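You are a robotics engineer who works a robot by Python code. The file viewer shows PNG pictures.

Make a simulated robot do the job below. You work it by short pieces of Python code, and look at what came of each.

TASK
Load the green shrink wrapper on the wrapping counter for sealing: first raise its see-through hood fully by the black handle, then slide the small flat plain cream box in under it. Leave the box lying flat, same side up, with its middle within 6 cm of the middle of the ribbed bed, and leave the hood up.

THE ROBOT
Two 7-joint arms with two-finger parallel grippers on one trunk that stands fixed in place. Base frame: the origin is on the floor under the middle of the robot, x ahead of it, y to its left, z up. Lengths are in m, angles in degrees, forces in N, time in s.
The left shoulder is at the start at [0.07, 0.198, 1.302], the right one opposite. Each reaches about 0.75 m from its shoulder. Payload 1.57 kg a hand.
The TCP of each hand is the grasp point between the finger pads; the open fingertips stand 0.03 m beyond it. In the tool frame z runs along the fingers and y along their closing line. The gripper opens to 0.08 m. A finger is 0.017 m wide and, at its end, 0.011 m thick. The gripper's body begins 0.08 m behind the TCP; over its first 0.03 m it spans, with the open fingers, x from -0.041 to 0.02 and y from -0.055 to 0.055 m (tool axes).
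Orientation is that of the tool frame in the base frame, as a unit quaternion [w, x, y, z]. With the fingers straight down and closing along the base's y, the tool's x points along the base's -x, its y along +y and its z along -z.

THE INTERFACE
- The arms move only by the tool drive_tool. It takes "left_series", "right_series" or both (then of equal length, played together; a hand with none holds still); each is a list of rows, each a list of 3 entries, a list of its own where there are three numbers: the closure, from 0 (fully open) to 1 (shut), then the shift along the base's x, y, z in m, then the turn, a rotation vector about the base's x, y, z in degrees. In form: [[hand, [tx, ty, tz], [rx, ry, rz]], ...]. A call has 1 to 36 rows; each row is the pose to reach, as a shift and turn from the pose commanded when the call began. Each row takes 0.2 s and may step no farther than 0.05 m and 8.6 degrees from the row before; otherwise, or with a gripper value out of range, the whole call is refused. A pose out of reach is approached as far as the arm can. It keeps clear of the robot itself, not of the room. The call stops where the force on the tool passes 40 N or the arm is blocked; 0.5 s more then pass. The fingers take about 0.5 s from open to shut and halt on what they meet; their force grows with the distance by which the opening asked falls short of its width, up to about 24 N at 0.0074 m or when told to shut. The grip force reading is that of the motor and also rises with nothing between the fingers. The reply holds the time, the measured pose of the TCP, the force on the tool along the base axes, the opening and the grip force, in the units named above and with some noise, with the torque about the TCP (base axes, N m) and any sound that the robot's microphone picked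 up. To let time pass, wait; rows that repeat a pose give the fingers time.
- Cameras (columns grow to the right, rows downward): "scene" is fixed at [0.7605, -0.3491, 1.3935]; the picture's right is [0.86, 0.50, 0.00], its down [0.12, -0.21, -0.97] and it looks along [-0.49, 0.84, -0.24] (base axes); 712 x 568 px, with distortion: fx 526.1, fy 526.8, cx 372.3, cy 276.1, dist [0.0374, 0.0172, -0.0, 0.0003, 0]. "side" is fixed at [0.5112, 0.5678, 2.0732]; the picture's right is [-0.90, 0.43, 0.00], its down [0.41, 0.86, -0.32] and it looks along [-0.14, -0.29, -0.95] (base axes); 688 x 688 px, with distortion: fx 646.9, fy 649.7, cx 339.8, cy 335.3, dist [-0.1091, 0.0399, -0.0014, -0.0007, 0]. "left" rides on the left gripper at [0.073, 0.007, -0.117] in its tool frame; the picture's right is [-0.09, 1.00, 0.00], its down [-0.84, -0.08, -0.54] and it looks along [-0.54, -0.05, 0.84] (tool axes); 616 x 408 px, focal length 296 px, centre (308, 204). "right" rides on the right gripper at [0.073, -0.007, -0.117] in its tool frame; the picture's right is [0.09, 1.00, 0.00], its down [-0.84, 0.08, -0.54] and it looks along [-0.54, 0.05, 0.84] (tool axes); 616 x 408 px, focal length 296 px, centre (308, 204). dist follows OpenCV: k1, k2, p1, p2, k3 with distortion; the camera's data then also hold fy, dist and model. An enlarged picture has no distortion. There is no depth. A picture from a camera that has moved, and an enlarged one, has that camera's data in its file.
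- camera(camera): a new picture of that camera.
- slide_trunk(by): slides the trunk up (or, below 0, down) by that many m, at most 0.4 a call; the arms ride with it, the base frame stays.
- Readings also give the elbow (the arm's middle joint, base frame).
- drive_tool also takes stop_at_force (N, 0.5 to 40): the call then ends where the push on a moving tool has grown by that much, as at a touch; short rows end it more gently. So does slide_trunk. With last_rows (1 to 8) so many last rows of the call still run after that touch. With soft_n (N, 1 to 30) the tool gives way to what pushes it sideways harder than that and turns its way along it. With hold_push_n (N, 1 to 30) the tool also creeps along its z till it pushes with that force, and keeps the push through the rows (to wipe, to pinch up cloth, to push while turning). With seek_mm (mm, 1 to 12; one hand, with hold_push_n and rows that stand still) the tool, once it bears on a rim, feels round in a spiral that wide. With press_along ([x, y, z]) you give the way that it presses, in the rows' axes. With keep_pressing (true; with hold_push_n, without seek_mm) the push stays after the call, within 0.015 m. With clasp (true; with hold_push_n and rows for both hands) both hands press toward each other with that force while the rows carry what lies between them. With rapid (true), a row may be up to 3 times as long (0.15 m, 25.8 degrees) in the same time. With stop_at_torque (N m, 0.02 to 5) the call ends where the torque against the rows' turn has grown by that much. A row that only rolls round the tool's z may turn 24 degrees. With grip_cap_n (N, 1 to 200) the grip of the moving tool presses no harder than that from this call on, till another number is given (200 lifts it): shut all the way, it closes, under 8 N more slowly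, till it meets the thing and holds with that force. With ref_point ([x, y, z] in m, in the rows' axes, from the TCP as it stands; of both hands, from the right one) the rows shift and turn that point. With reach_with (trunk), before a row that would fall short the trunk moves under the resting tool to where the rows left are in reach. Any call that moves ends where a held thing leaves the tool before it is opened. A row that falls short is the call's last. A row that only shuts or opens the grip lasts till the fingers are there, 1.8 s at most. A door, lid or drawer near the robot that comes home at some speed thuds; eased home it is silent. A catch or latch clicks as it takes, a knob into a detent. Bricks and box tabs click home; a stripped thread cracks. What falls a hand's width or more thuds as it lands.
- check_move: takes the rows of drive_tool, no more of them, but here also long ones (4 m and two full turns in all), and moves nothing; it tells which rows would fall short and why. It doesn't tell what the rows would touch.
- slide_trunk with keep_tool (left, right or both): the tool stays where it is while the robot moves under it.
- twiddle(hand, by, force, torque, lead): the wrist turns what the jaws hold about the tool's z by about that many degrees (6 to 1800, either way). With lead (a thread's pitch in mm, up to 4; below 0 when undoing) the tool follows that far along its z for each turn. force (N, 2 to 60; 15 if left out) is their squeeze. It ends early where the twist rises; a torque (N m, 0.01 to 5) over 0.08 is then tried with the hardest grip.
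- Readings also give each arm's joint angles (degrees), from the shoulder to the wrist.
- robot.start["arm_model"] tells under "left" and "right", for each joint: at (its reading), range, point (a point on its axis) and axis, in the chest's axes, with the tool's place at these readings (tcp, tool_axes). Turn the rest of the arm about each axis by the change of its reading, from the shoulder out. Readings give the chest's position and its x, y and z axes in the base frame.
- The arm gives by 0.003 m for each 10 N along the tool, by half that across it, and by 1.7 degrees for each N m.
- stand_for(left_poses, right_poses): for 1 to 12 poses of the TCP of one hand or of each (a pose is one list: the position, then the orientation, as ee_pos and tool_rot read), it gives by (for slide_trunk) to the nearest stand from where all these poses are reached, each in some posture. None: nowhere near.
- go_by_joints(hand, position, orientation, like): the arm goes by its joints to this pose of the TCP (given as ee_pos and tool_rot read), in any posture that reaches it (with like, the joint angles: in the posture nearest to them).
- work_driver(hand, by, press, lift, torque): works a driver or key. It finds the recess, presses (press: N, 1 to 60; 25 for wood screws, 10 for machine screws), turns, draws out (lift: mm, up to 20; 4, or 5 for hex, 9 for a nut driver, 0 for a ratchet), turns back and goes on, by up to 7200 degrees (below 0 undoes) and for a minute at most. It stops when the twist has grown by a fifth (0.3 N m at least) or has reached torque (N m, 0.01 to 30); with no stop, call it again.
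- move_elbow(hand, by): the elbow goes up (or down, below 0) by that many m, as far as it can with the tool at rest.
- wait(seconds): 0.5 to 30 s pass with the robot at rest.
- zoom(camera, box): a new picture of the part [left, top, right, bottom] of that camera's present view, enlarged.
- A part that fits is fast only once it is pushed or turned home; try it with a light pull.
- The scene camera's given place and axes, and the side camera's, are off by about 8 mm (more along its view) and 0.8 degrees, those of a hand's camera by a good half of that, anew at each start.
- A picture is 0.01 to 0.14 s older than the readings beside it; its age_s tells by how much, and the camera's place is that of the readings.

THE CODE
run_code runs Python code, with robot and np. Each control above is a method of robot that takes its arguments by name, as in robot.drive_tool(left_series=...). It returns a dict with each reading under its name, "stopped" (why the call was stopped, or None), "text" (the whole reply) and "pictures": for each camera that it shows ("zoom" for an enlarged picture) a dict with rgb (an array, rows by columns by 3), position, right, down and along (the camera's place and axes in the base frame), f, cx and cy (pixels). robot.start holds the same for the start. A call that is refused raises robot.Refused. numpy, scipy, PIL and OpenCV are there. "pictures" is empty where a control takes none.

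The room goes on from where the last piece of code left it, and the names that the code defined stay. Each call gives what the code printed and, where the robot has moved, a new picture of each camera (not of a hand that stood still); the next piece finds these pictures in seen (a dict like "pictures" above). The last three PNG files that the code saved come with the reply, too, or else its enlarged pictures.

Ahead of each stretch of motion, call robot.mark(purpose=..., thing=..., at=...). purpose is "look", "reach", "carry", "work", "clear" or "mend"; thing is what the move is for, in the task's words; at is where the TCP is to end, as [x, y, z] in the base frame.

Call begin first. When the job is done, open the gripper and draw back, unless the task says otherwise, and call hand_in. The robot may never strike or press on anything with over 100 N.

Request:
begin()

```text
The code runs in /workdir/runs/start0.
time_s: 0.0
left_ee_pos: [0.3181, 0.3873, 1.4158]
left_tool_rot: [0.0, 0.001, 1.0, 0.0]
left_contact_force: [0.5, -0.3, -0.5]
left_ft_torque: [-0.05, 0.01, 0.01]
left_gripper_width: 0.0802
left_grip_force: 0.0
left_joint angles: [12.4, 135.0, 17.9, 89.2, 139.2, -115.2, 13.3]
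left_elbow: [0.0561, 0.3667, 1.4877]
right_ee_pos: [0.3276, 0.0512, 1.4159]
right_tool_rot: [0.0, 0.0, 1.0, 0.0]
right_contact_force: [0.4, 0.7, 0.3]
right_ft_torque: [0.02, 0.01, 0.0]
right_gripper_width: 0.08
right_grip_force: 0.0
right_joint angles: [135.9, 6.2, -73.5, 76.9, 134.4, -115.1, 88.1]
right_elbow: [0.2371, -0.2, 1.4871]
trunk travel left (down, up): [-0.875, 0.065]
chest position: [0.0015, 0.0006, 1.3014]
chest axes: [[1.0, 0.0, -0.0017], [0.0, 1.0, -0.0013], [0.0017, 0.0013, 1.0]]
at 0 s; pictures: scene, right, left, side
```

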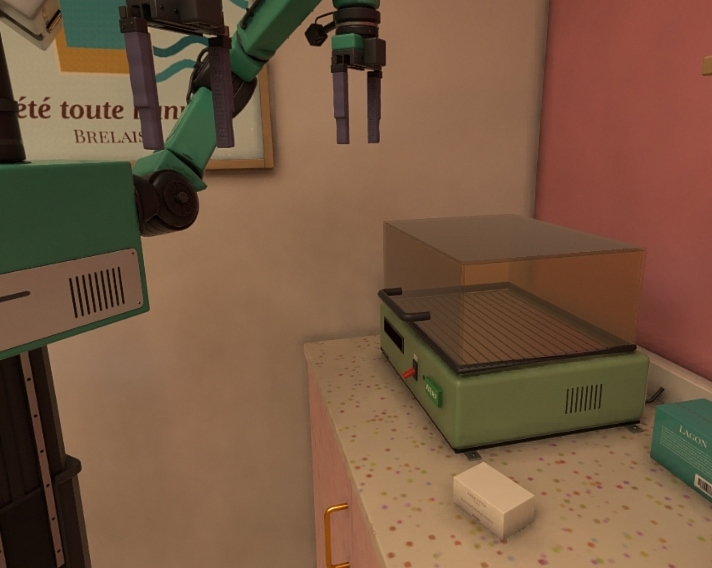

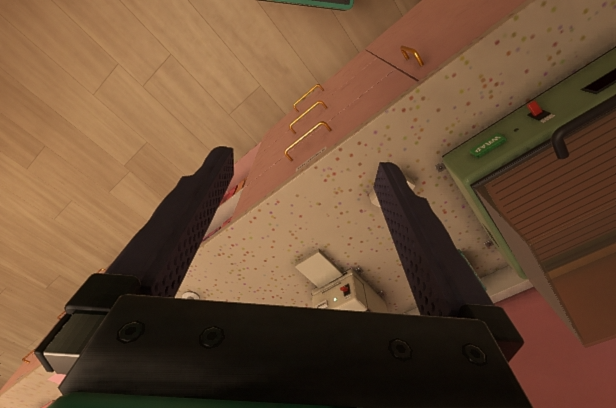

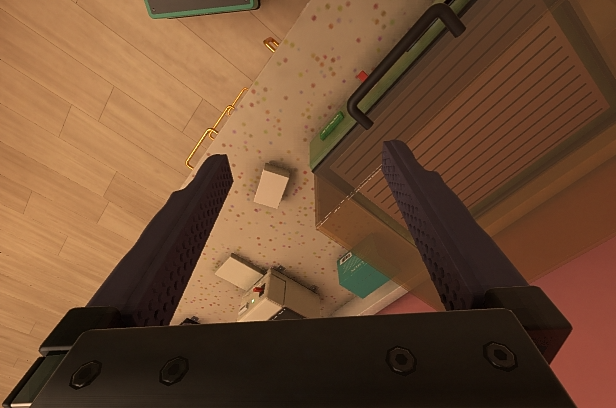

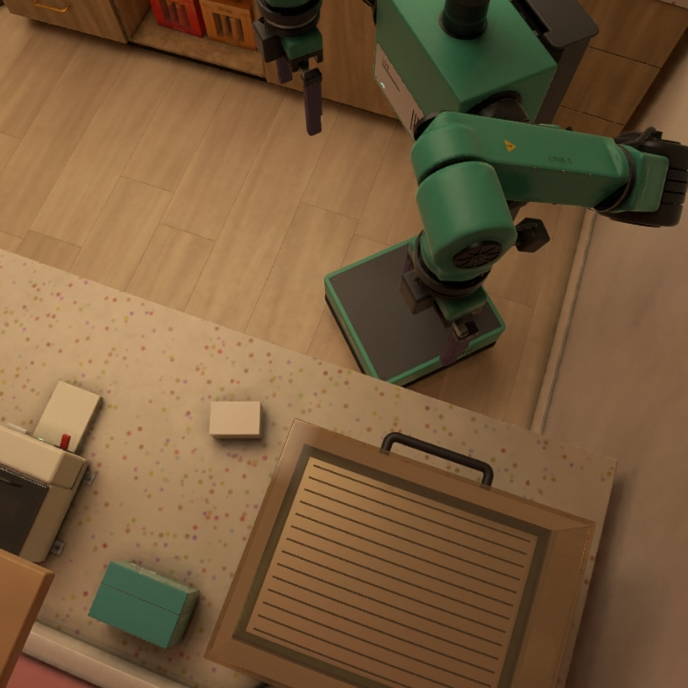

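```python
import numpy as np, cv2
from PIL import Image
print(robot.start.keys())
for k,v in robot.start['pictures'].items():
    print(k,{a:(b if a!='rgb' else b.shape) for a,b in v.items()})
print(robot.start['arm_model'])
print(robot.start['text'])
Z={}
def zz(name,cam,box):
    r=robot.zoom(camera=cam,box=box); Z[name]=r['pictures']['zoom']
    print(name,{a:(b if a!='rgb' else b.shape) for a,b in Z[name].items()})
zz('s1','scene',[360,200,670,470])
zz('s2','scene',[360,260,480,380])
zz('s3','scene',[430,440,560,560])
```

```text
dict_keys(['stopped', 'text', 'time_s', 'left_ee_pos', 'left_tool_rot', 'left_contact_force', 'left_ft_torque', 'left_gripper_width', 'left_grip_force', 'left_joint angles', 'left_elbow', 'right_ee_pos', 'right_tool_rot', 'right_contact_force', 'right_ft_torque', 'right_gripper_width', 'right_grip_force', 'right_joint angles', 'right_elbow', 'trunk travel left (down, up)', 'chest position', 'chest axes', 'pictures', 'arm_model'])
scene {'position': array([ 0.7605, -0.3491,  1.3935]), 'right': array([0.865 , 0.5018, 0.    ]), 'down': array([ 0.1227, -0.2115, -0.9696]), 'along': array([-0.4866,  0.8387, -0.2445]), 'f': 526.1, 'cx': 372.3, 'cy': 276.1, 'fy': 526.8, 'dist': array([ 0.0374,  0.0172, -0.    ,  0.0003,  0.    ]), 'model': 'radial', 'age_s': 0.096, 'rgb': (568, 712, 3)}
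right {'position': array([0.2544, 0.0437, 1.5335]), 'right': array([-9.310e-02,  9.956e-01,  5.000e-04]), 'down': array([0.8372, 0.078 , 0.5413]), 'along': array([ 0.5389,  0.0508, -0.8409]), 'f': 295.7, 'cx': 308.0, 'cy': 204.0, 'age_s': 0.103, 'rgb': (408, 616, 3)}
left {'position': array([0.2447, 0.3936, 1.533 ]), 'right': array([ 9.090e-02,  9.959e-01, -6.000e-04]), 'down': array([ 0.8375, -0.076 ,  0.5412]), 'along': array([ 0.5388, -0.0497, -0.8409]), 'f': 295.7, 'cx': 308.0, 'cy': 204.0, 'age_s': 0.108, 'rgb': (408, 616, 3)}
side {'position': array([0.5112, 0.5678, 2.0732]), 'right': array([-0.9028,  0.43  ,  0.    ]), 'down': array([ 0.4078,  0.8561, -0.3175]), 'along': array([-0.1365, -0.2866, -0.9483]), 'f': 646.9, 'cx': 339.8, 'cy': 335.3, 'fy': 649.7, 'dist': array([-0.1091,  0.0399, -0.0014, -0.0007,  0.    ]), 'model': 'radial', 'age_s': 0.085, 'rgb': (688, 688, 3)}
{'left': {'at': [12.42, 135.04, 17.93, 89.17, 139.19, -115.23, 13.28], 'range': [[-66.0, 170.0], [-23.0, 147.0], [-147.0, 147.0], [2.0, 144.0], [-164.0, 164.0], [-115.0, 115.0], [-172.0, 172.0]], 'point': [[0.0678, 0.1318, 0.0006], [0.0678, 0.1966, 0.0007], [0.0563, 0.2495, 0.0525], [0.054, 0.3669, 0.1851], [0.1296, 0.3676, 0.2432], [0.3133, 0.3831, 0.3264], [0.3134, 0.3832, 0.2714]], 'axis': [[0.0, -1.0, -0.0013], [0.9762, -0.0003, 0.2167], [0.1534, -0.7057, -0.6917], [0.4463, 0.674, -0.5887], [-0.8793, 0.2082, -0.4283], [-0.2292, -0.9734, -0.0024], [-0.0027, -0.0019, 1.0]], 'slides': [False, False, False, False, False, False, False], 'tcp': [0.3138, 0.3835, 0.1164], 'tool_axes': [[-1.0, -0.0005, -0.0027], [-0.0005, 1.0, 0.0019], [0.0027, 0.0019, -1.0]]}, 'right': {'at': [135.88, 6.21, -73.52, 76.91, 134.37, -115.14, 88.12], 'range': [[-66.0, 170.0], [-23.0, 147.0], [-147.0, 147.0], [2.0, 144.0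], [-164.0, 164.0], [-115.0, 115.0], [-172.0, 172.0]], 'point': [[0.0678, -0.1353, 0.0002], [0.0678, -0.2001, 0.0002], [0.1196, -0.2083, 0.0537], [0.2367, -0.2009, 0.1863], [0.2588, -0.1274, 0.243], [0.3216, 0.0459, 0.3261], [0.3218, 0.0461, 0.2711]], 'axis': [[0.0, -1.0, -0.0013], [0.7191, 0.0009, -0.6949], [0.6909, -0.1092, 0.7147], [-0.7108, -0.2829, 0.6439], [0.028, 0.9034, 0.4279], [0.9995, -0.0325, 0.0031], [0.0032, 0.0033, -1.0]], 'slides': [False, False, False, False, False, False, False], 'tcp': [0.3223, 0.0466, 0.1161], 'tool_axes': [[-1.0, -0.0004, -0.0032], [-0.0004, 1.0, 0.0033], [0.0032, 0.0033, -1.0]]}}
time_s: 0.0
left_ee_pos: [0.3181, 0.3873, 1.4158]
left_tool_rot: [0.0, 0.001, 1.0, 0.0]
left_contact_force: [0.5, -0.3, -0.5]
left_ft_torque: [-0.05, 0.01, 0.01]
left_gripper_width: 0.0802
left_grip_force: 0.0
left_joint angles: [12.4, 135.0, 17.9, 89.2, 139.2, -115.2, 13.3]
left_elbow: [0.0561, 0.3667, 1.4877]
right_ee_pos: [0.3276, 0.0512, 1.4159]
right_tool_rot: [0.0, 0.0, 1.0, 0.0]
right_contact_force: [0.4, 0.7, 0.3]
right_ft_torque: [0.02, 0.01, 0.0]
right_gripper_width: 0.08
right_grip_force: 0.0
right_joint angles: [135.9, 6.2, -73.5, 76.9, 134.4, -115.1, 88.1]
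right_elbow: [0.2371, -0.2, 1.4871]
trunk travel left (down, up): [-0.875, 0.065]
chest position: [0.0015, 0.0006, 1.3014]
chest axes: [[1.0, 0.0, -0.0017], [0.0, 1.0, -0.0013], [0.0017, 0.0013, 1.0]]
s1 {'position': array([ 0.7605, -0.3491,  1.3935]), 'right': array([0.865 , 0.5018, 0.    ]), 'down': array([ 0.1227, -0.2115, -0.9696]), 'along': array([-0.4866,  0.8387, -0.2445]), 'f': 1118.3, 'cx': 57.1, 'cy': 161.4, 'age_s': 0.096, 'rgb': (571, 712, 3)}
s2 {'position': array([ 0.7605, -0.3491,  1.3935]), 'right': array([0.865 , 0.5018, 0.    ]), 'down': array([ 0.1227, -0.2115, -0.9696]), 'along': array([-0.4866,  0.8387, -0.2445]), 'f': 2510.4, 'cx': 128.9, 'cy': 76.5, 'age_s': 0.096, 'rgb': (571, 712, 3)}
s3 {'position': array([ 0.7605, -0.3491,  1.3935]), 'right': array([0.865 , 0.5018, 0.    ]), 'down': array([ 0.1227, -0.2115, -0.9696]), 'along': array([-0.4866,  0.8387, -0.2445]), 'f': 2549.2, 'cx': -232.5, 'cy': -785.9, 'age_s': 0.096, 'rgb': (571, 712, 3)}
at 0 s; pictures: 002_zoom.png, 003_zoom.png, 004_zoom.png
```

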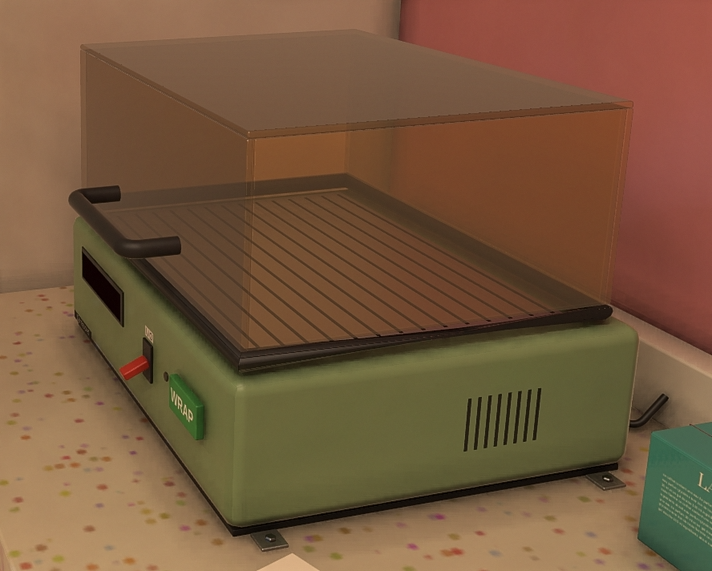

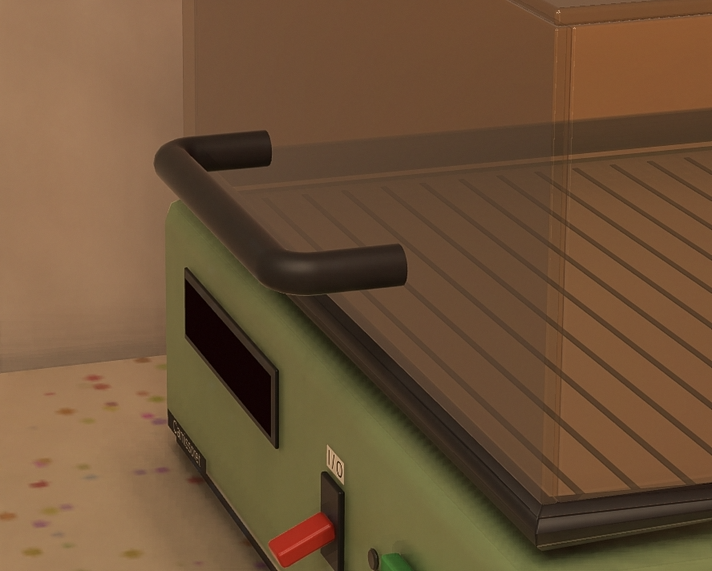

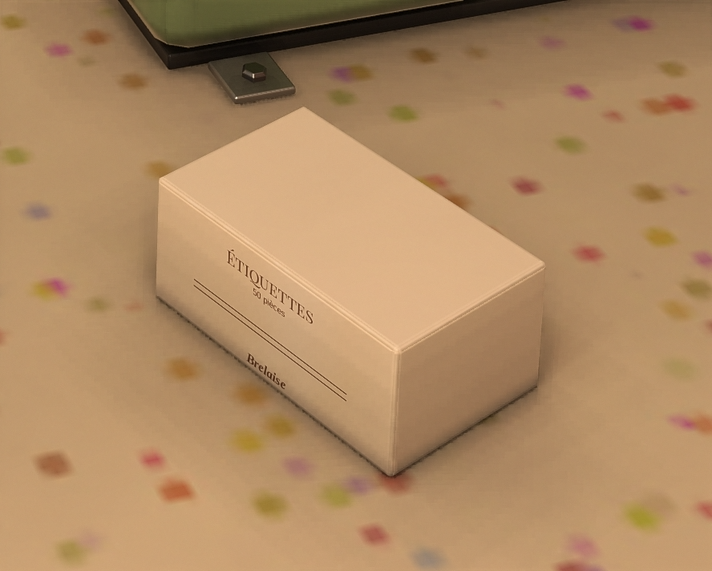

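```python
zz('d1','side',[0,360,220,580])
zz('d2','side',[180,370,300,490])
zz('d3','side',[370,400,510,540])
```

```text
d1 {'position': array([0.5112, 0.5678, 2.0732]), 'right': array([-0.9028,  0.43  ,  0.    ]), 'down': array([ 0.4078,  0.8561, -0.3175]), 'along': array([-0.1365, -0.2866, -0.9483]), 'f': 1901.2, 'cx': 1041.4, 'cy': -66.6, 'age_s': 0.085, 'rgb': (688, 688, 3)}
d2 {'position': array([0.5112, 0.5678, 2.0732]), 'right': array([-0.9028,  0.43  ,  0.    ]), 'down': array([ 0.4078,  0.8561, -0.3175]), 'along': array([-0.1365, -0.2866, -0.9483]), 'f': 3647.6, 'cx': 912.6, 'cy': -193.8, 'age_s': 0.085, 'rgb': (688, 688, 3)}
d3 {'position': array([0.5112, 0.5678, 2.0732]), 'right': array([-0.9028,  0.43  ,  0.    ]), 'down': array([ 0.4078,  0.8561, -0.3175]), 'along': array([-0.1365, -0.2866, -0.9483]), 'f': 3104.0, 'cx': -145.3, 'cy': -309.8, 'age_s': 0.085, 'rgb': (688, 688, 3)}
at 0 s; pictures: 005_zoom.png, 006_zoom.png, 007_zoom.png
```

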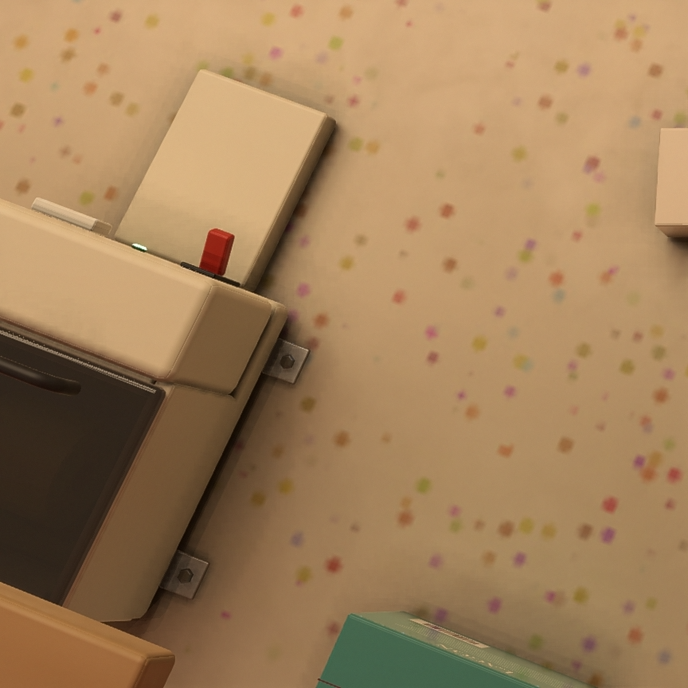

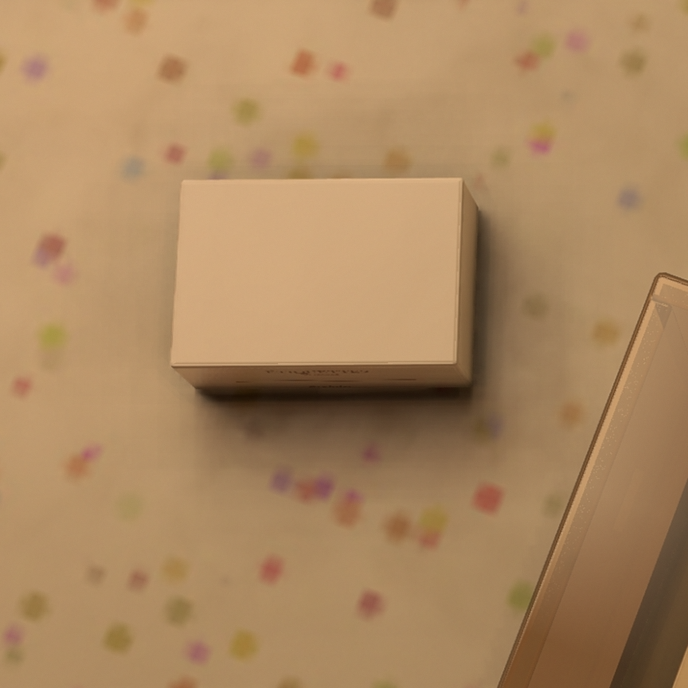

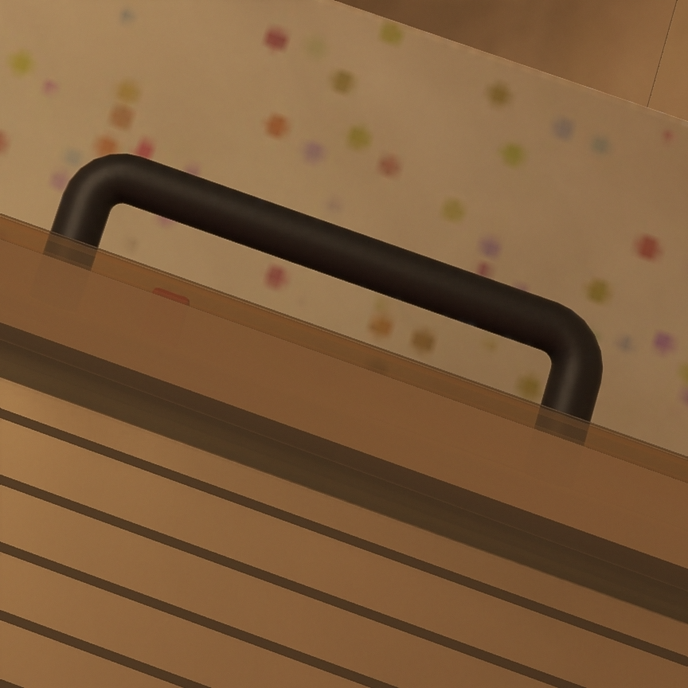

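```python
zz('d4','side',[190,388,630,688])
zz('l1','left',[230,0,490,260])
zz('l2','left',[190,140,420,330])
```

```text
d4 {'position': array([0.5112, 0.5678, 2.0732]), 'right': array([-0.9028,  0.43  ,  0.    ]), 'down': array([ 0.4078,  0.8561, -0.3175]), 'along': array([-0.1365, -0.2866, -0.9483]), 'f': 965.2, 'cx': 231.7, 'cy': 125.7, 'age_s': 0.085, 'rgb': (688, 688, 3)}
l1 {'position': array([0.2447, 0.3936, 1.533 ]), 'right': array([ 9.090e-02,  9.959e-01, -6.000e-04]), 'down': array([ 0.8375, -0.076 ,  0.5412]), 'along': array([ 0.5388, -0.0497, -0.8409]), 'f': 464.0, 'cx': 226.4, 'cy': 320.1, 'age_s': 0.108, 'rgb': (408, 616, 3)}
l2 {'position': array([0.2447, 0.3936, 1.533 ]), 'right': array([ 9.090e-02,  9.959e-01, -6.000e-04]), 'down': array([ 0.8375, -0.076 ,  0.5412]), 'along': array([ 0.5388, -0.0497, -0.8409]), 'f': 634.9, 'cx': 314.4, 'cy': 137.4, 'age_s': 0.108, 'rgb': (408, 616, 3)}
at 0 s; pictures: 008_zoom.png, 009_zoom.png, 010_zoom.png
```

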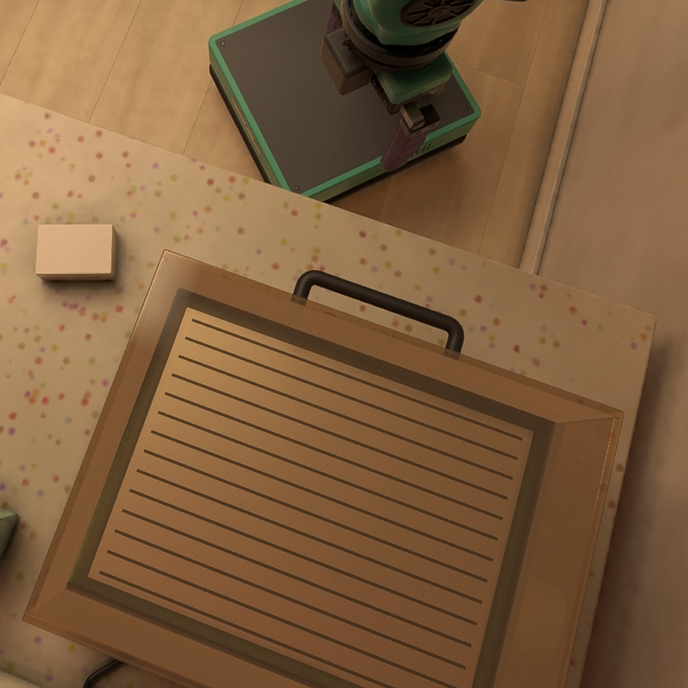

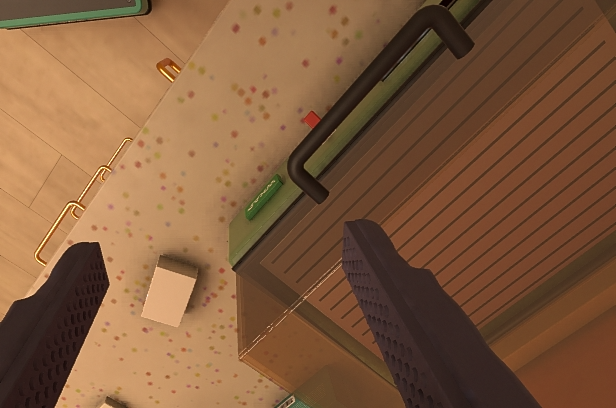

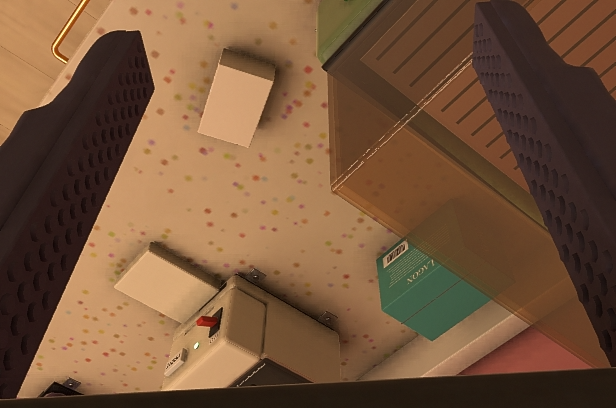

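```python
def ray(p,u,v):
    if 'dist' in p and p.get('dist') is not None:
        K=np.array([[p['f'],0,p['cx']],[0,p.get('fy',p['f']),p['cy']],[0,0,1.]])
        x,y=cv2.undistortPoints(np.array([[[u,v]]],float),K,np.array(p['dist'],float))[0,0]
    else:
        x=(u-p['cx'])/p['f']; y=(v-p['cy'])/p['f']
    d=np.array(p['along'])+x*np.array(p['right'])+y*np.array(p['down'])
    return np.array(p['position'],float), d/np.linalg.norm(d)
def tri(*obs):
    A=np.zeros((3,3));b=np.zeros(3);R=[ray(*o) for o in obs]
    for o,d in R:
        M=np.eye(3)-np.outer(d,d);A+=M;b+=M@o
    X=np.linalg.solve(A,b)
    return X,[round(float(np.linalg.norm(np.cross(X-o,d))),4) for o,d in R]
def onz(p,u,v,z):
    o,d=ray(p,u,v); return o+d*(z-o[2])/d[2]
def proj(p,X):
    q=np.array(X)-p['position']; x=q@p['right']/(q@p['along']); y=q@p['down']/(q@p['along'])
    if p.get('dist') is not None:
        k1,k2,p1,p2,k3=p['dist']; r2=x*x+y*y; s=1+k1*r2+k2*r2*r2+k3*r2**3
        x,y=x*s+2*p1*x*y+p2*(r2+2*x*x), y*s+p1*(r2+2*y*y)+2*p2*x*y
    return np.array([p['cx']+p['f']*x,p['cy']+p.get('fy',p['f'])*y])
np.set_printoptions(precision=4,suppress=True)
S=robot.start['pictures']
# box top corners
print('box A',tri((Z['s3'],161,179),(Z['d2'],461,179),(Z['l2'],220,64)))
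print('box B',tri((Z['s3'],304,107),(Z['d2'],456,363),(Z['l2'],274,81)))
print('box C',tri((Z['s3'],544,263),(Z['d2'],172,365),(Z['l2'],248,148)))
print('box D',tri((Z['s3'],399,351),(Z['d2'],182,181),(Z['l2'],197,132)))
print('hood FR top',tri((Z['s1'],249,133),(Z['d4'],165,250),(Z['l2'],333,192)))
print('hood FL top',tri((Z['s1'],81,45),(Z['d4'],623,411)))
print('hood BR top',tri((Z['s1'],633,102),(Z['d4'],24,620)))
print('handle R foot',tri((Z['s2'],404,265),(Z['d3'],68,262),(Z['l1'],324,198)))
print('handle L foot',tri((Z['s2'],269,148),(Z['d3'],562,436),(Z['l1'],467,50)))
print('handle R corner',tri((Z['s2'],280,272),(Z['d3'],103,183),(Z['l1'],296,165)))
print('handle L corner',tri((Z['s2'],172,158),(Z['d3'],570,335),(Z['l1'],431,15)))
zz('l3','left',[200,235,300,315])
zz('r1','right',[280,235,400,315])
zz('s4','scene',[580,300,712,440])
```

```text
box A (array([0.5302, 0.2727, 0.9367]), [0.0025, 0.0027, 0.0047])
box B (array([0.5549, 0.3263, 0.9377]), [0.003, 0.0026, 0.0049])
box C (array([0.636 , 0.2876, 0.938 ]), [0.0034, 0.0037, 0.0056])
box D (array([0.6112, 0.2341, 0.9364]), [0.0036, 0.0036, 0.0059])
hood FR top (array([0.4907, 0.3863, 1.2177]), [0.0019, 0.0037, 0.004])
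hood FL top (array([0.1961, 0.6812, 1.2231]), [0.0037, 0.0037])
hood BR top (array([0.717 , 0.6133, 1.2254]), [0.0022, 0.0022])
handle R foot (array([0.3958, 0.4736, 1.0958]), [0.0057, 0.0049, 0.001])
handle L foot (array([0.2826, 0.586 , 1.0979]), [0.005, 0.0042, 0.0008])
handle R corner (array([0.3648, 0.4503, 1.0917]), [0.0033, 0.0058, 0.0035])
handle L corner (array([0.2572, 0.5567, 1.0945]), [0.0017, 0.0036, 0.0029])
l3 {'position': array([0.2447, 0.3936, 1.533 ]), 'right': array([ 0.0909,  0.9959, -0.0006]), 'down': array([ 0.8375, -0.076 ,  0.5412]), 'along': array([ 0.5388, -0.0497, -0.8409]), 'f': 1508.0, 'cx': 603.8, 'cy': -158.1, 'age_s': 0.108, 'rgb': (408, 616, 3)}
r1 {'position': array([0.2544, 0.0437, 1.5335]), 'right': array([-0.0931,  0.9956,  0.0005]), 'down': array([0.8372, 0.078 , 0.5413]), 'along': array([ 0.5389,  0.0508, -0.8409]), 'f': 1508.0, 'cx': 144.8, 'cy': -158.1, 'age_s': 0.103, 'rgb': (408, 616, 3)}
s4 {'position': array([ 0.7605, -0.3491,  1.3935]), 'right': array([0.865 , 0.5018, 0.    ]), 'down': array([ 0.1227, -0.2115, -0.9696]), 'along': array([-0.4866,  0.8387, -0.2445]), 'f': 2167.2, 'cx': -754.4, 'cy': -96.6, 'age_s': 0.096, 'rgb': (571, 712, 3)}
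at 0 s; pictures: 011_zoom.png, 012_zoom.png, 013_zoom.png
```

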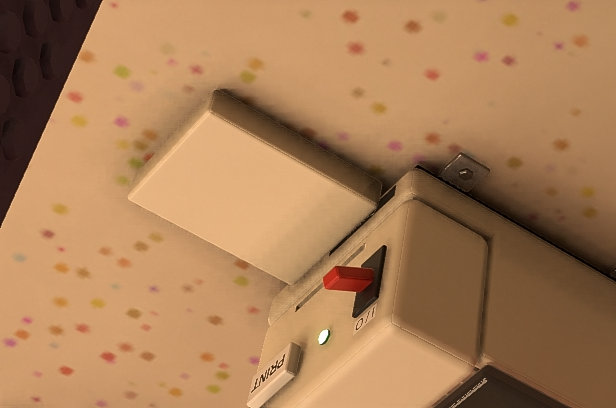

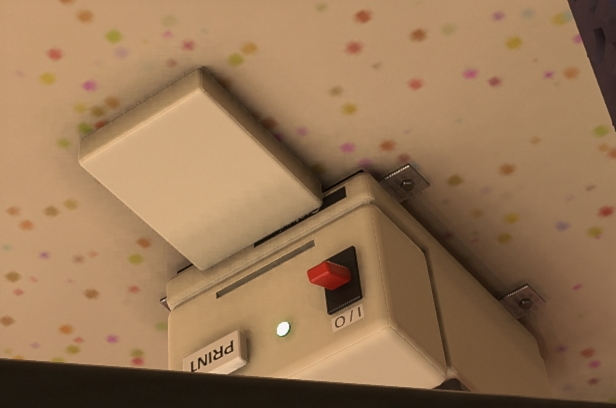

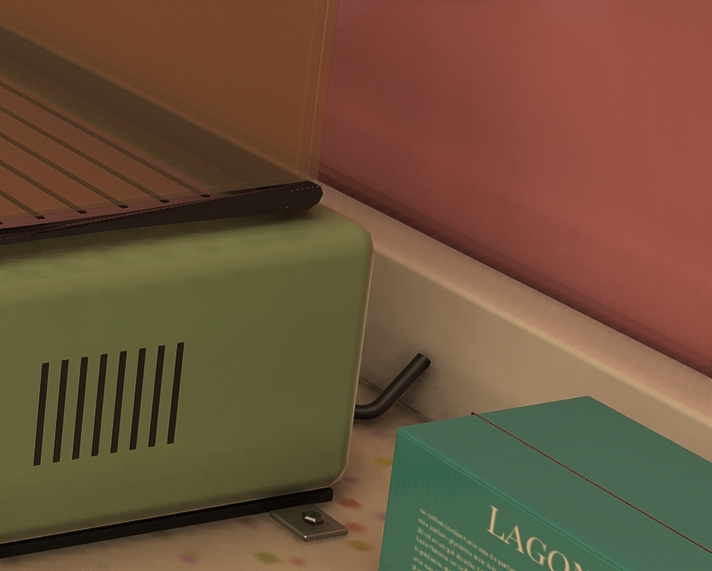

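```python
zz('f1','scene',[310,70,410,160])
zz('f2','scene',[120,70,250,170])
zz('f3','side',[255,50,355,150])
for nm,X in [('L',S and robot.start['left_ee_pos']),('R',robot.start['right_ee_pos'])]:
    for s in (-1,1):
        P=np.array(X)+[0,s*0.0455,-0.03]
        print(nm,s,proj(Z['f1'],P),proj(Z['f2'],P),proj(Z['f3'],P))
o=np.array([0.4907,0.3863,0]);ea=np.array([.7071,.7071,0]);eb=np.array([-.7071,.7071,0])
def mc(X): return np.array([(X-o)@ea,(X-o)@eb,X[2]])
print('left wall',mc(onz(S['side'],545,430,0)),mc(onz(S['side'],592,220,0)))
print('counter corner',mc(tri((S['side'],616,461),(S['scene'],305,343))[0]))
print('counter front',mc(onz(S['side'],0,250,0.9)))
print('back',mc(onz(S['side'],30,652,0.95)),mc(onz(S['side'],110,686,0.95)))
print('elbow',mc(np.array(robot.start['left_elbow'])),'shoulder',mc(np.array([0.07,.198,1.302])))
```

```text
f1 {'position': array([ 0.7605, -0.3491,  1.3935]), 'right': array([0.865 , 0.5018, 0.    ]), 'down': array([ 0.1227, -0.2115, -0.9696]), 'along': array([-0.4866,  0.8387, -0.2445]), 'f': 3376.8, 'cx': 434.5, 'cy': 1313.2, 'age_s': 0.096, 'rgb': (571, 712, 3)}
f2 {'position': array([ 0.7605, -0.3491,  1.3935]), 'right': array([0.865 , 0.5018, 0.    ]), 'down': array([ 0.1227, -0.2115, -0.9696]), 'along': array([-0.4866,  0.8387, -0.2445]), 'f': 2920.9, 'cx': 1385.7, 'cy': 1143.2, 'age_s': 0.096, 'rgb': (571, 712, 3)}
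f3 {'position': array([0.5112, 0.5678, 2.0732]), 'right': array([-0.9028,  0.43  ,  0.    ]), 'down': array([ 0.4078,  0.8561, -0.3175]), 'along': array([-0.1365, -0.2866, -0.9483]), 'f': 4284.6, 'cx': 578.4, 'cy': 1919.4, 'age_s': 0.085, 'rgb': (688, 688, 3)}
L -1 [281.9725 495.3288] [1253.7651  435.7492] [1023.3041 1608.1413]
L 1 [471.951  492.3844] [1418.0947  433.2023] [1273.3489 2062.416 ]
R -1 [-865.8314  513.5633] [260.9256 451.5219] [190.0473 191.7652]
R 1 [-433.6331  506.8069] [634.7731 445.6776] [384.0842 547.4173]
left wall [-0.4289  0.6221  0.    ] [-1.2386  0.6058  0.    ]
counter corner [-0.1701  0.5424  0.9024]
counter front [-0.1666 -0.7392  0.9   ]
back [ 0.4725 -0.3075  0.95  ] [ 0.4708 -0.1616  0.95  ]
elbow [-0.3212  0.2934  1.4877] shoulder [-0.4306  0.1643  1.302 ]
at 0 s; pictures: 014_zoom.png, 015_zoom.png, 016_zoom.png
```

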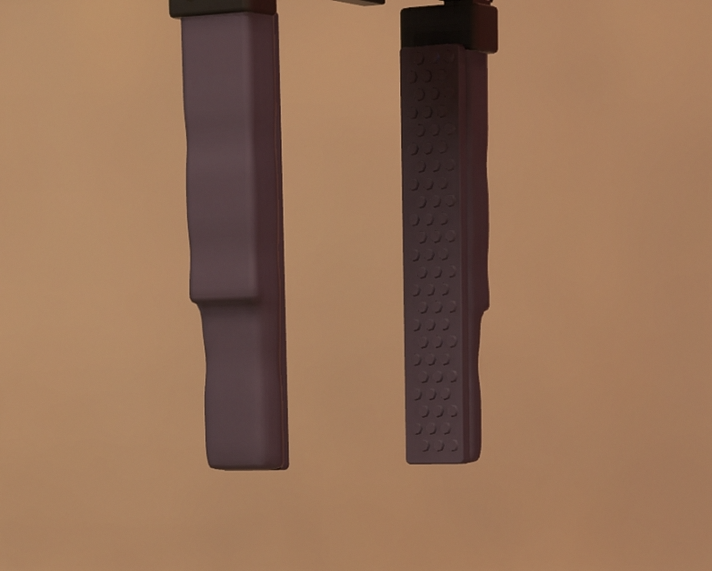

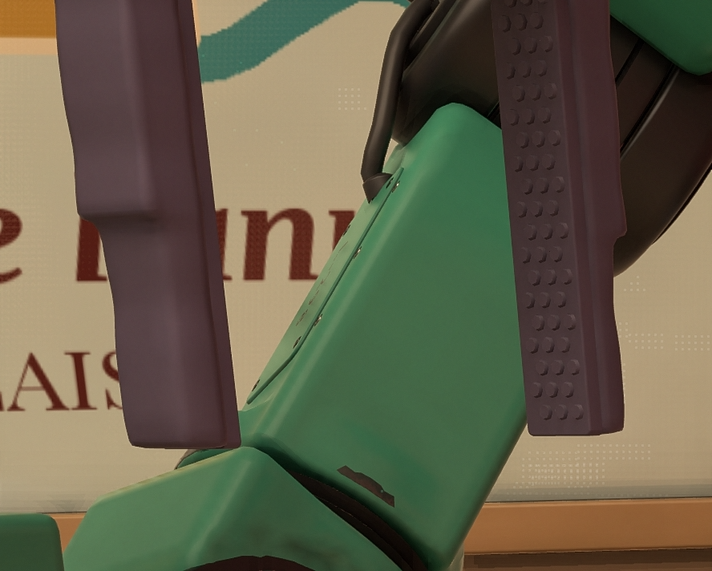

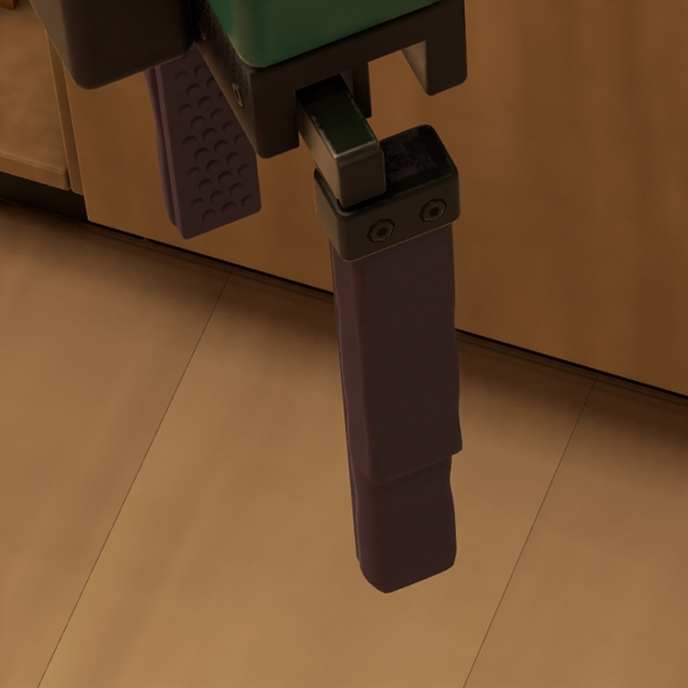

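```python
zz('lf','left',[170,110,450,230])
zz('rf','right',[170,110,450,230])
zz('r2','right',[420,60,616,260])
```

```text
lf {'position': array([0.2447, 0.3936, 1.533 ]), 'right': array([ 0.0909,  0.9959, -0.0006]), 'down': array([ 0.8375, -0.076 ,  0.5412]), 'along': array([ 0.5388, -0.0497, -0.8409]), 'f': 650.5, 'cx': 303.6, 'cy': 278.8, 'age_s': 0.108, 'rgb': (408, 616, 3)}
rf {'position': array([0.2544, 0.0437, 1.5335]), 'right': array([-0.0931,  0.9956,  0.0005]), 'down': array([0.8372, 0.078 , 0.5413]), 'along': array([ 0.5389,  0.0508, -0.8409]), 'f': 650.5, 'cx': 303.6, 'cy': 278.8, 'age_s': 0.103, 'rgb': (408, 616, 3)}
r2 {'position': array([0.2544, 0.0437, 1.5335]), 'right': array([-0.0931,  0.9956,  0.0005]), 'down': array([0.8372, 0.078 , 0.5413]), 'along': array([ 0.5389,  0.0508, -0.8409]), 'f': 603.2, 'cx': -12.3, 'cy': 293.8, 'age_s': 0.103, 'rgb': (408, 616, 3)}
at 0 s; pictures: 017_zoom.png, 018_zoom.png, 019_zoom.png
```

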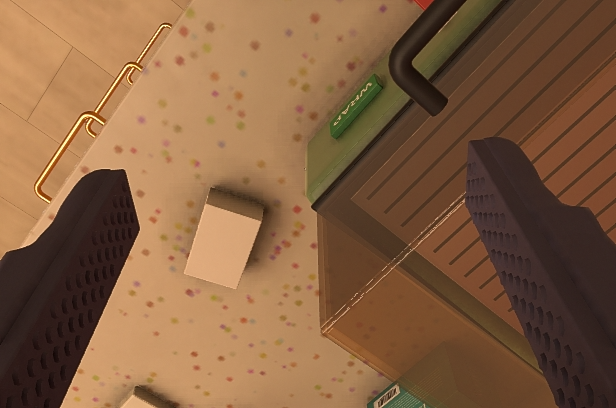

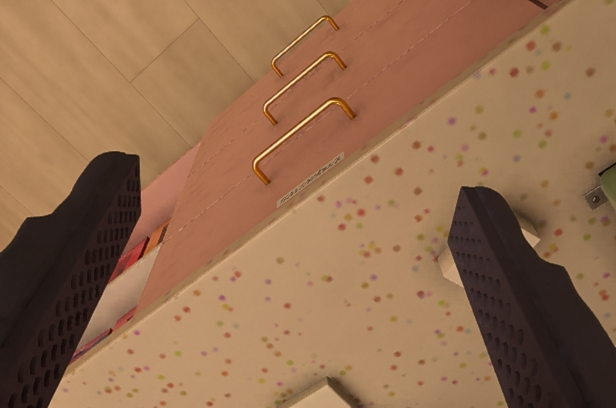

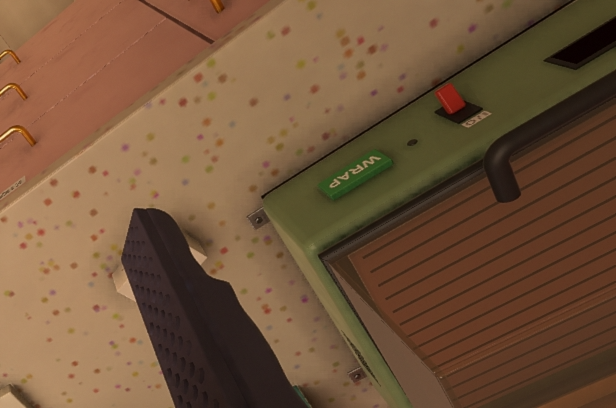

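```python
zz('l4','left',[330,0,480,140])
zz('s5','scene',[430,330,530,470])
zz('d5','side',[195,590,315,688])
```

```text
l4 {'position': array([0.2447, 0.3936, 1.533 ]), 'right': array([ 0.0909,  0.9959, -0.0006]), 'down': array([ 0.8375, -0.076 ,  0.5412]), 'along': array([ 0.5388, -0.0497, -0.8409]), 'f': 861.7, 'cx': 25.3, 'cy': 594.5, 'age_s': 0.108, 'rgb': (408, 616, 3)}
s5 {'position': array([ 0.7605, -0.3491,  1.3935]), 'right': array([0.865 , 0.5018, 0.    ]), 'down': array([ 0.1227, -0.2115, -0.9696]), 'along': array([-0.4866,  0.8387, -0.2445]), 'f': 2162.0, 'cx': -84.6, 'cy': -220.4, 'age_s': 0.096, 'rgb': (571, 712, 3)}
d5 {'position': array([0.5112, 0.5678, 2.0732]), 'right': array([-0.9028,  0.43  ,  0.    ]), 'down': array([ 0.4078,  0.8561, -0.3175]), 'along': array([-0.1365, -0.2866, -0.9483]), 'f': 3563.6, 'cx': 826.8, 'cy': -1372.0, 'age_s': 0.085, 'rgb': (688, 688, 3)}
at 0 s; pictures: 020_zoom.png, 021_zoom.png, 022_zoom.png
```

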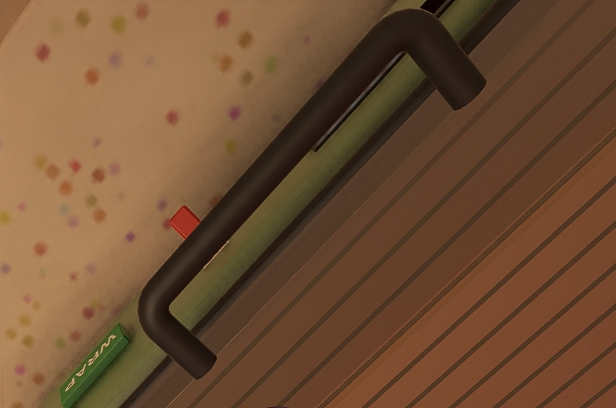

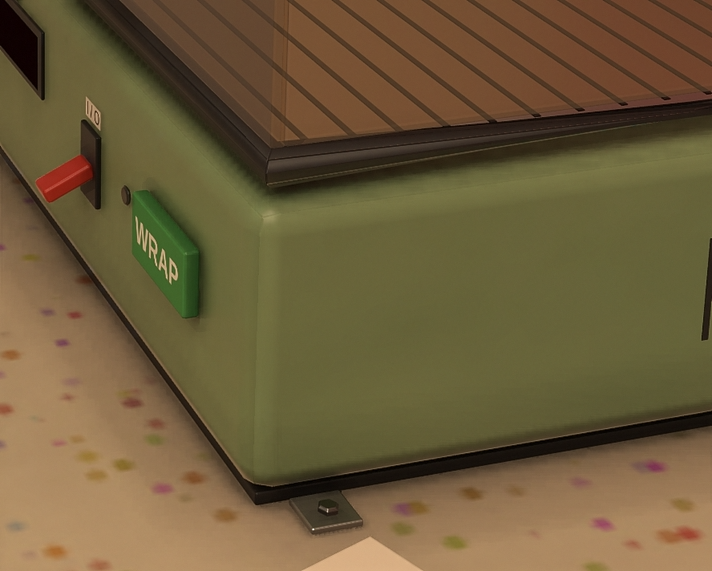

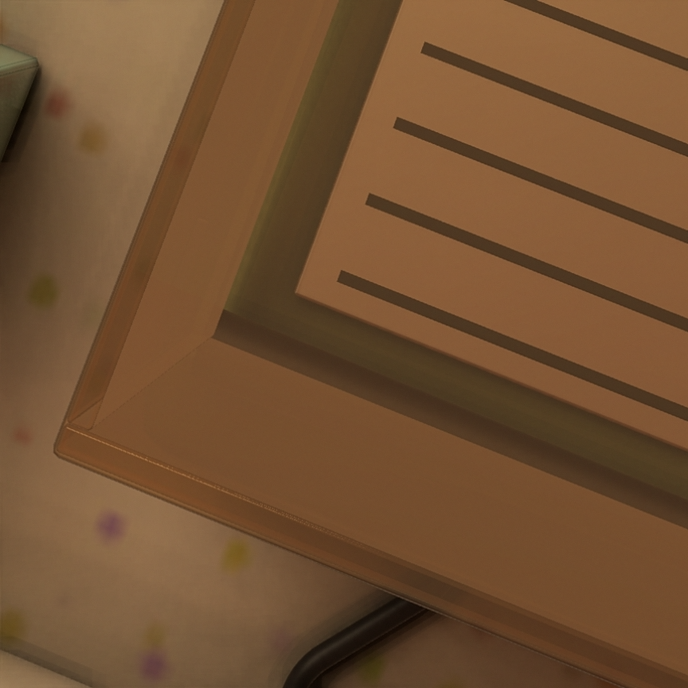

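```python
from scipy.optimize import least_squares
from scipy.spatial.transform import Rotation as Rot
for k in S: Z[k]=S[k]
camof={}
for k,p in Z.items():
    for c in S:
        if np.allclose(p['position'],S[c]['position']): camof[k]=c
cams=['scene','side','left','right']
def corr(p,d):
    R=Rot.from_rotvec(d[3:]).as_matrix(); q=dict(p)
    q['position']=np.array(p['position'])+d[:3]
    for a in ('right','down','along'): q[a]=R@np.array(p[a])
    return q
Lp=np.array(robot.start['left_ee_pos']);Rp=np.array(robot.start['right_ee_pos'])
known=[('f1',435,463,Lp+[0,.04,-.03]),('f1',288,468,Lp+[.0085,-.04,-.03]),
('f2',559,435,Rp+[0,.04,-.03]),('f2',240,447,Rp+[.0085,-.04,-.03]),
('f3',222,225,Rp+[0,-.04,-.03]),('f3',420,578,Rp+[0,.051,-.03]),
('lf',125,170,Lp+[-.0085,-.04,-.03]),('lf',140,228,Lp+[.0085,-.04,-.03]),('lf',470,141,Lp+[-.0085,.04,-.03]),('lf',465,200,Lp+[.0085,.04,-.03]),
('rf',139,155,Rp+[-.0085,-.04,-.03]),('rf',141,213,Rp+[.0085,-.04,-.03]),('rf',461,187,Rp+[-.0085,.04,-.03]),('rf',447,243,Rp+[.0085,.04,-.03])]
obs={
'bA':[('s3',160,179),('d2',462,178),('l2',220,64),('lf',205,203)],
'bB':[('s3',304,107),('d2',457,364),('l2',274,81),('lf',261,221),('rf',539,240)],
'bC':[('s3',545,263),('d2',171,366),('l2',248,148),('lf',236,289)],
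'bD':[('s3',399,351),('d2',181,180),('l2',197,132),('lf',183,273),('rf',443,277)],
'bDb':[('s3',393,475),('rf',438,259)],
'bAb':[('s3',156,296),('d2',479,210),('lf',211,185)],
'hFR':[('s1',249,133),('d4',164,250),('l2',332,193),('r2',440,374)],
'hFL':[('s1',80,45),('d4',624,411)],
'hBR':[('s1',634,102),('d5',54,453)],
'fR':[('s2',402,265),('d3',68,262),('l4',207,368),('r2',509,196)],
'fL':[('s2',268,148),('d3',562,436),('l4',471,96)],
'bolt1':[('s5',328,505),('r2',258,219)],
'bolt2':[('s4',312,516),('r2',357,376)],
'bolt3':[('d1',288,361),('l3',466,174),('r1',407,184)],
'bolt4':[('d1',186,575),('r1',525,304)],
'led':[('d1',140,247),('l3',323,337),('r1',283,328)],
'ledw':[('s5',126,195),('r2',412,142)],
'cc':[('side',616,461),('scene',305,343)],
'bedBR':[('d5',295,293)],
'bedFR':[('d4',187,306),('r2',347,256),('lf',350,198)],
'bedBL':[('s1',347,188)],
'bedFL':[('d4',531,432)],
'rib1':[('s5',300,141),('r2',364,258),('d4',192,320)],
}
names=[k for k in obs if len(obs[k])>1]
X0=np.array([tri(*[(Z[c],u,v) for c,u,v in obs[k]])[0] for k in names])
def res(x,pr=False):
    D={c:x[6*i:6*i+6] for i,c in enumerate(cams)}; P=dict(zip(names,x[24:].reshape(-1,3)))
    C={k:corr(Z[k],D[camof[k]]) for k in Z if k in camof}
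    r=[]
    for c in cams:
        sp,sr=((.006,np.radians(.55)) if c in('scene','side') else (.003,np.radians(.3)))
        r+=list(D[c][:3]/sp)+list(D[c][3:]/sr)
    for c,u,v,X in known:
        dist=np.linalg.norm(X-C[c]['position']); e=(proj(C[c],X)-[u,v])/C[c]['f']*dist
        r+=list(e/.001)
        if pr: print(c,e)
    for k in names:
        for c,u,v in obs[k]:
            dist=np.linalg.norm(P[k]-C[c]['position']); e=(proj(C[c],P[k])-[u,v])/C[c]['f']*dist
            r+=list(e/.001)
            if pr and np.abs(e).max()>.0015: print(k,c,e)
    for g in (['bA','bB','bC','bD'],['hFR','hFL','hBR'],['fR','fL'],['bolt1','bolt2','bolt3','bolt4'],['bDb','bAb','cc']):
        z=np.array([P[k][2] for k in g]); r+=list((z-z.mean())/.001)
    r.append((P['hFL']-P['hFR'])@(P['hBR']-P['hFR'])/.4/.001)
    return np.array(r)
sol=least_squares(res,np.r_[np.zeros(24),X0.ravel()],loss='soft_l1',x_scale=0.01)
res(sol.x,True)
D={c:sol.x[6*i:6*i+6] for i,c in enumerate(cams)}; P=dict(zip(names,sol.x[24:].reshape(-1,3)))
for c in cams: print(c,D[c][:3],np.degrees(D[c][3:]))
C={k:corr(Z[k],D[camof[k]]) for k in Z if k in camof}
eb=P['hFL']-P['hFR'];eb[2]=0;eb/=np.linalg.norm(eb);ea=np.array([eb[1],-eb[0],0]);o=P['hFR']*[1,1,0]
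print('ea',ea,np.degrees(np.arctan2(ea[1],ea[0])))
for k in names: print(k,P[k],mc(P[k]))
zb=P['bedFR'][2]
for k in ('bedBR','bedBL','bedFL'):
    c,u,v=obs[k][0]; print(k,mc(onz(C[c],u,v,zb)))
```

```text
f1 [-0.0012  0.0003]
f1 [0.0002 0.0003]
f2 [-0.0006 -0.    ]
f2 [ 0.0009 -0.0003]
f3 [ 0.0003 -0.0005]
f3 [-0.0003  0.0002]
lf [ 0.0001 -0.0008]
lf [0.0004 0.0005]
lf [-0.0002 -0.0006]
lf [0.0001 0.0013]
rf [0.0004 0.0001]
rf [0.0004 0.0011]
rf [-0.0002 -0.0004]
rf [-0.0003  0.0003]
hFR r2 [-0.0001  0.0033]
fR d3 [-0.0043  0.0119]
fL d3 [-0.0054  0.0118]
rib1 s5 [0.0045 0.0001]
scene [-0.0015  0.0161  0.0013] [-0.819   0.3268 -0.0757]
side [ 0.0021 -0.0002 -0.003 ] [-0.3158 -0.0409  0.03  ]
left [ 0.0077  0.001  -0.0048] [-0.0961 -0.2076  0.2232]
right [0.0009 0.0013 0.0034] [-0.0369  0.3233  0.4336]
ea [0.7061 0.7081 0.    ] 45.08023340817848
bA [0.5334 0.2705 0.9416] [-0.0533 -0.1069  0.9416]
bB [0.5583 0.3236 0.9416] [ 0.0019 -0.087   0.9416]
bC [0.6384 0.286  0.9419] [ 0.0318 -0.1704  0.9419]
bD [0.6137 0.2328 0.9417] [-0.0233 -0.1905  0.9417]
bDb [0.6142 0.2346 0.9024] [-0.0217 -0.1895  0.9024]
bAb [0.5328 0.2716 0.9016] [-0.053  -0.1057  0.9016]
hFR [0.4954 0.3838 1.2161] [0.     0.     1.2161]
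hFL [0.2001 0.6782 1.2165] [0.     0.417  1.2165]
hBR [0.7195 0.6082 1.217 ] [ 0.3172 -0.0003  1.217 ]
fR [0.4032 0.4742 1.093 ] [-0.0011  0.1291  1.093 ]
fL [0.291  0.5857 1.0931] [-0.0013  0.2872  1.0931]
bolt1 [0.5217 0.3837 0.9082] [ 0.0186 -0.0187  0.9082]
bolt2 [0.7336 0.5955 0.9086] [ 0.3181 -0.0192  0.9086]
bolt3 [0.8713 0.2598 0.9084] [ 0.1777 -0.3538  0.9084]
bolt4 [0.9631 0.3509 0.9087] [ 0.307  -0.3544  0.9087]
led [0.9013 0.1851 0.9927] [ 0.146  -0.4277  0.9927]
ledw [0.3991 0.4639 0.9774] [-0.0112  0.1247  0.9774]
cc [-0.0063  0.6436  0.9021] [-0.1703  0.5387  0.9021]
bedFR [0.4951 0.4113 1.0357] [0.0193 0.0196 1.0357]
rib1 [0.4952 0.4268 1.0381] [0.0304 0.0304 1.0381]
bedBR [0.2979 0.0194 1.0357]
bedBL [0.3157 0.4131 1.0357]
bedFL [0.0221 0.3951 1.0357]
at 0 s; pictures: none, as the robot has not moved
```

```python
def bc(a,b,z): return o+a*ea+b*eb+np.array([0,0,z])
for c,u,v in [('d3',200,176),('d3',200,228),('d3',500,281),('d3',500,334),('l4',230,192),('l4',250,213),('l4',330,82),('l4',352,106),('r2',560,108),('r2',570,130)]:
    print(c,mc(onz(C[c],u,v,1.093)))
def onb(p,u,v,b):
    oo,d=ray(p,u,v); t=(b-(oo-o)@eb)/(d@eb); return oo+t*d
print('hinge end',mc(onb(C['s4'],312,195,0.0)))
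print('hood lower front',mc(onb(C['s5'],268,150,0.0)),mc(onb(C['s5'],268,187,0.0)))
print('body top front',mc(onb(C['s5'],265,212,-0.005)))
print('body back top',mc(onb(C['s4'],372,238,-0.005)))
print('back wall',mc(onb(C['s4'],318,170,0.3)))
print('splash', mc(onz(C['s4'],358,380,0.902)), mc(onz(C['s4'],420,420,0.902)))
def overlay(c,pts,name,p=None):
    p=p or C[c]; im=p['rgb'].copy()
    for X in pts:
        u,v=proj(p,X); cv2.circle(im,(int(round(u)),int(round(v))),2,(0,255,255),-1)
    Image.fromarray(im).save(name)
bar=[bc(-0.047,b,1.093) for b in np.linspace(.129,.287,9)]
overlay('s2',bar,'a.png');overlay('d3',bar,'b.png');overlay('l4',bar,'c.png')
```

```text
d3 [-0.0529  0.1603  1.093 ]
d3 [-0.0373  0.1652  1.093 ]
d3 [-0.0527  0.2584  1.093 ]
d3 [-0.037   0.2628  1.093 ]
l4 [-0.0531  0.1933  1.093 ]
l4 [-0.0393  0.1931  1.093 ]
l4 [-0.0522  0.251   1.093 ]
l4 [-0.0377  0.2514  1.093 ]
r2 [-0.0507  0.1768  1.093 ]
r2 [-0.0282  0.1787  1.093 ]
hinge end [0.3161 0.     1.0462]
hood lower front [-0.002   0.      1.0518] [-0.0016 -0.      1.0366]
body top front [-0.0048 -0.005   1.0291]
body back top [ 0.3442 -0.005   1.0257]
back wall [0.5943 0.3    0.9108]
splash [0.4364 0.0877 0.902 ] [0.4346 0.0468 0.902 ]
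at 0 s; pictures: a.png, b.png, c.png
```

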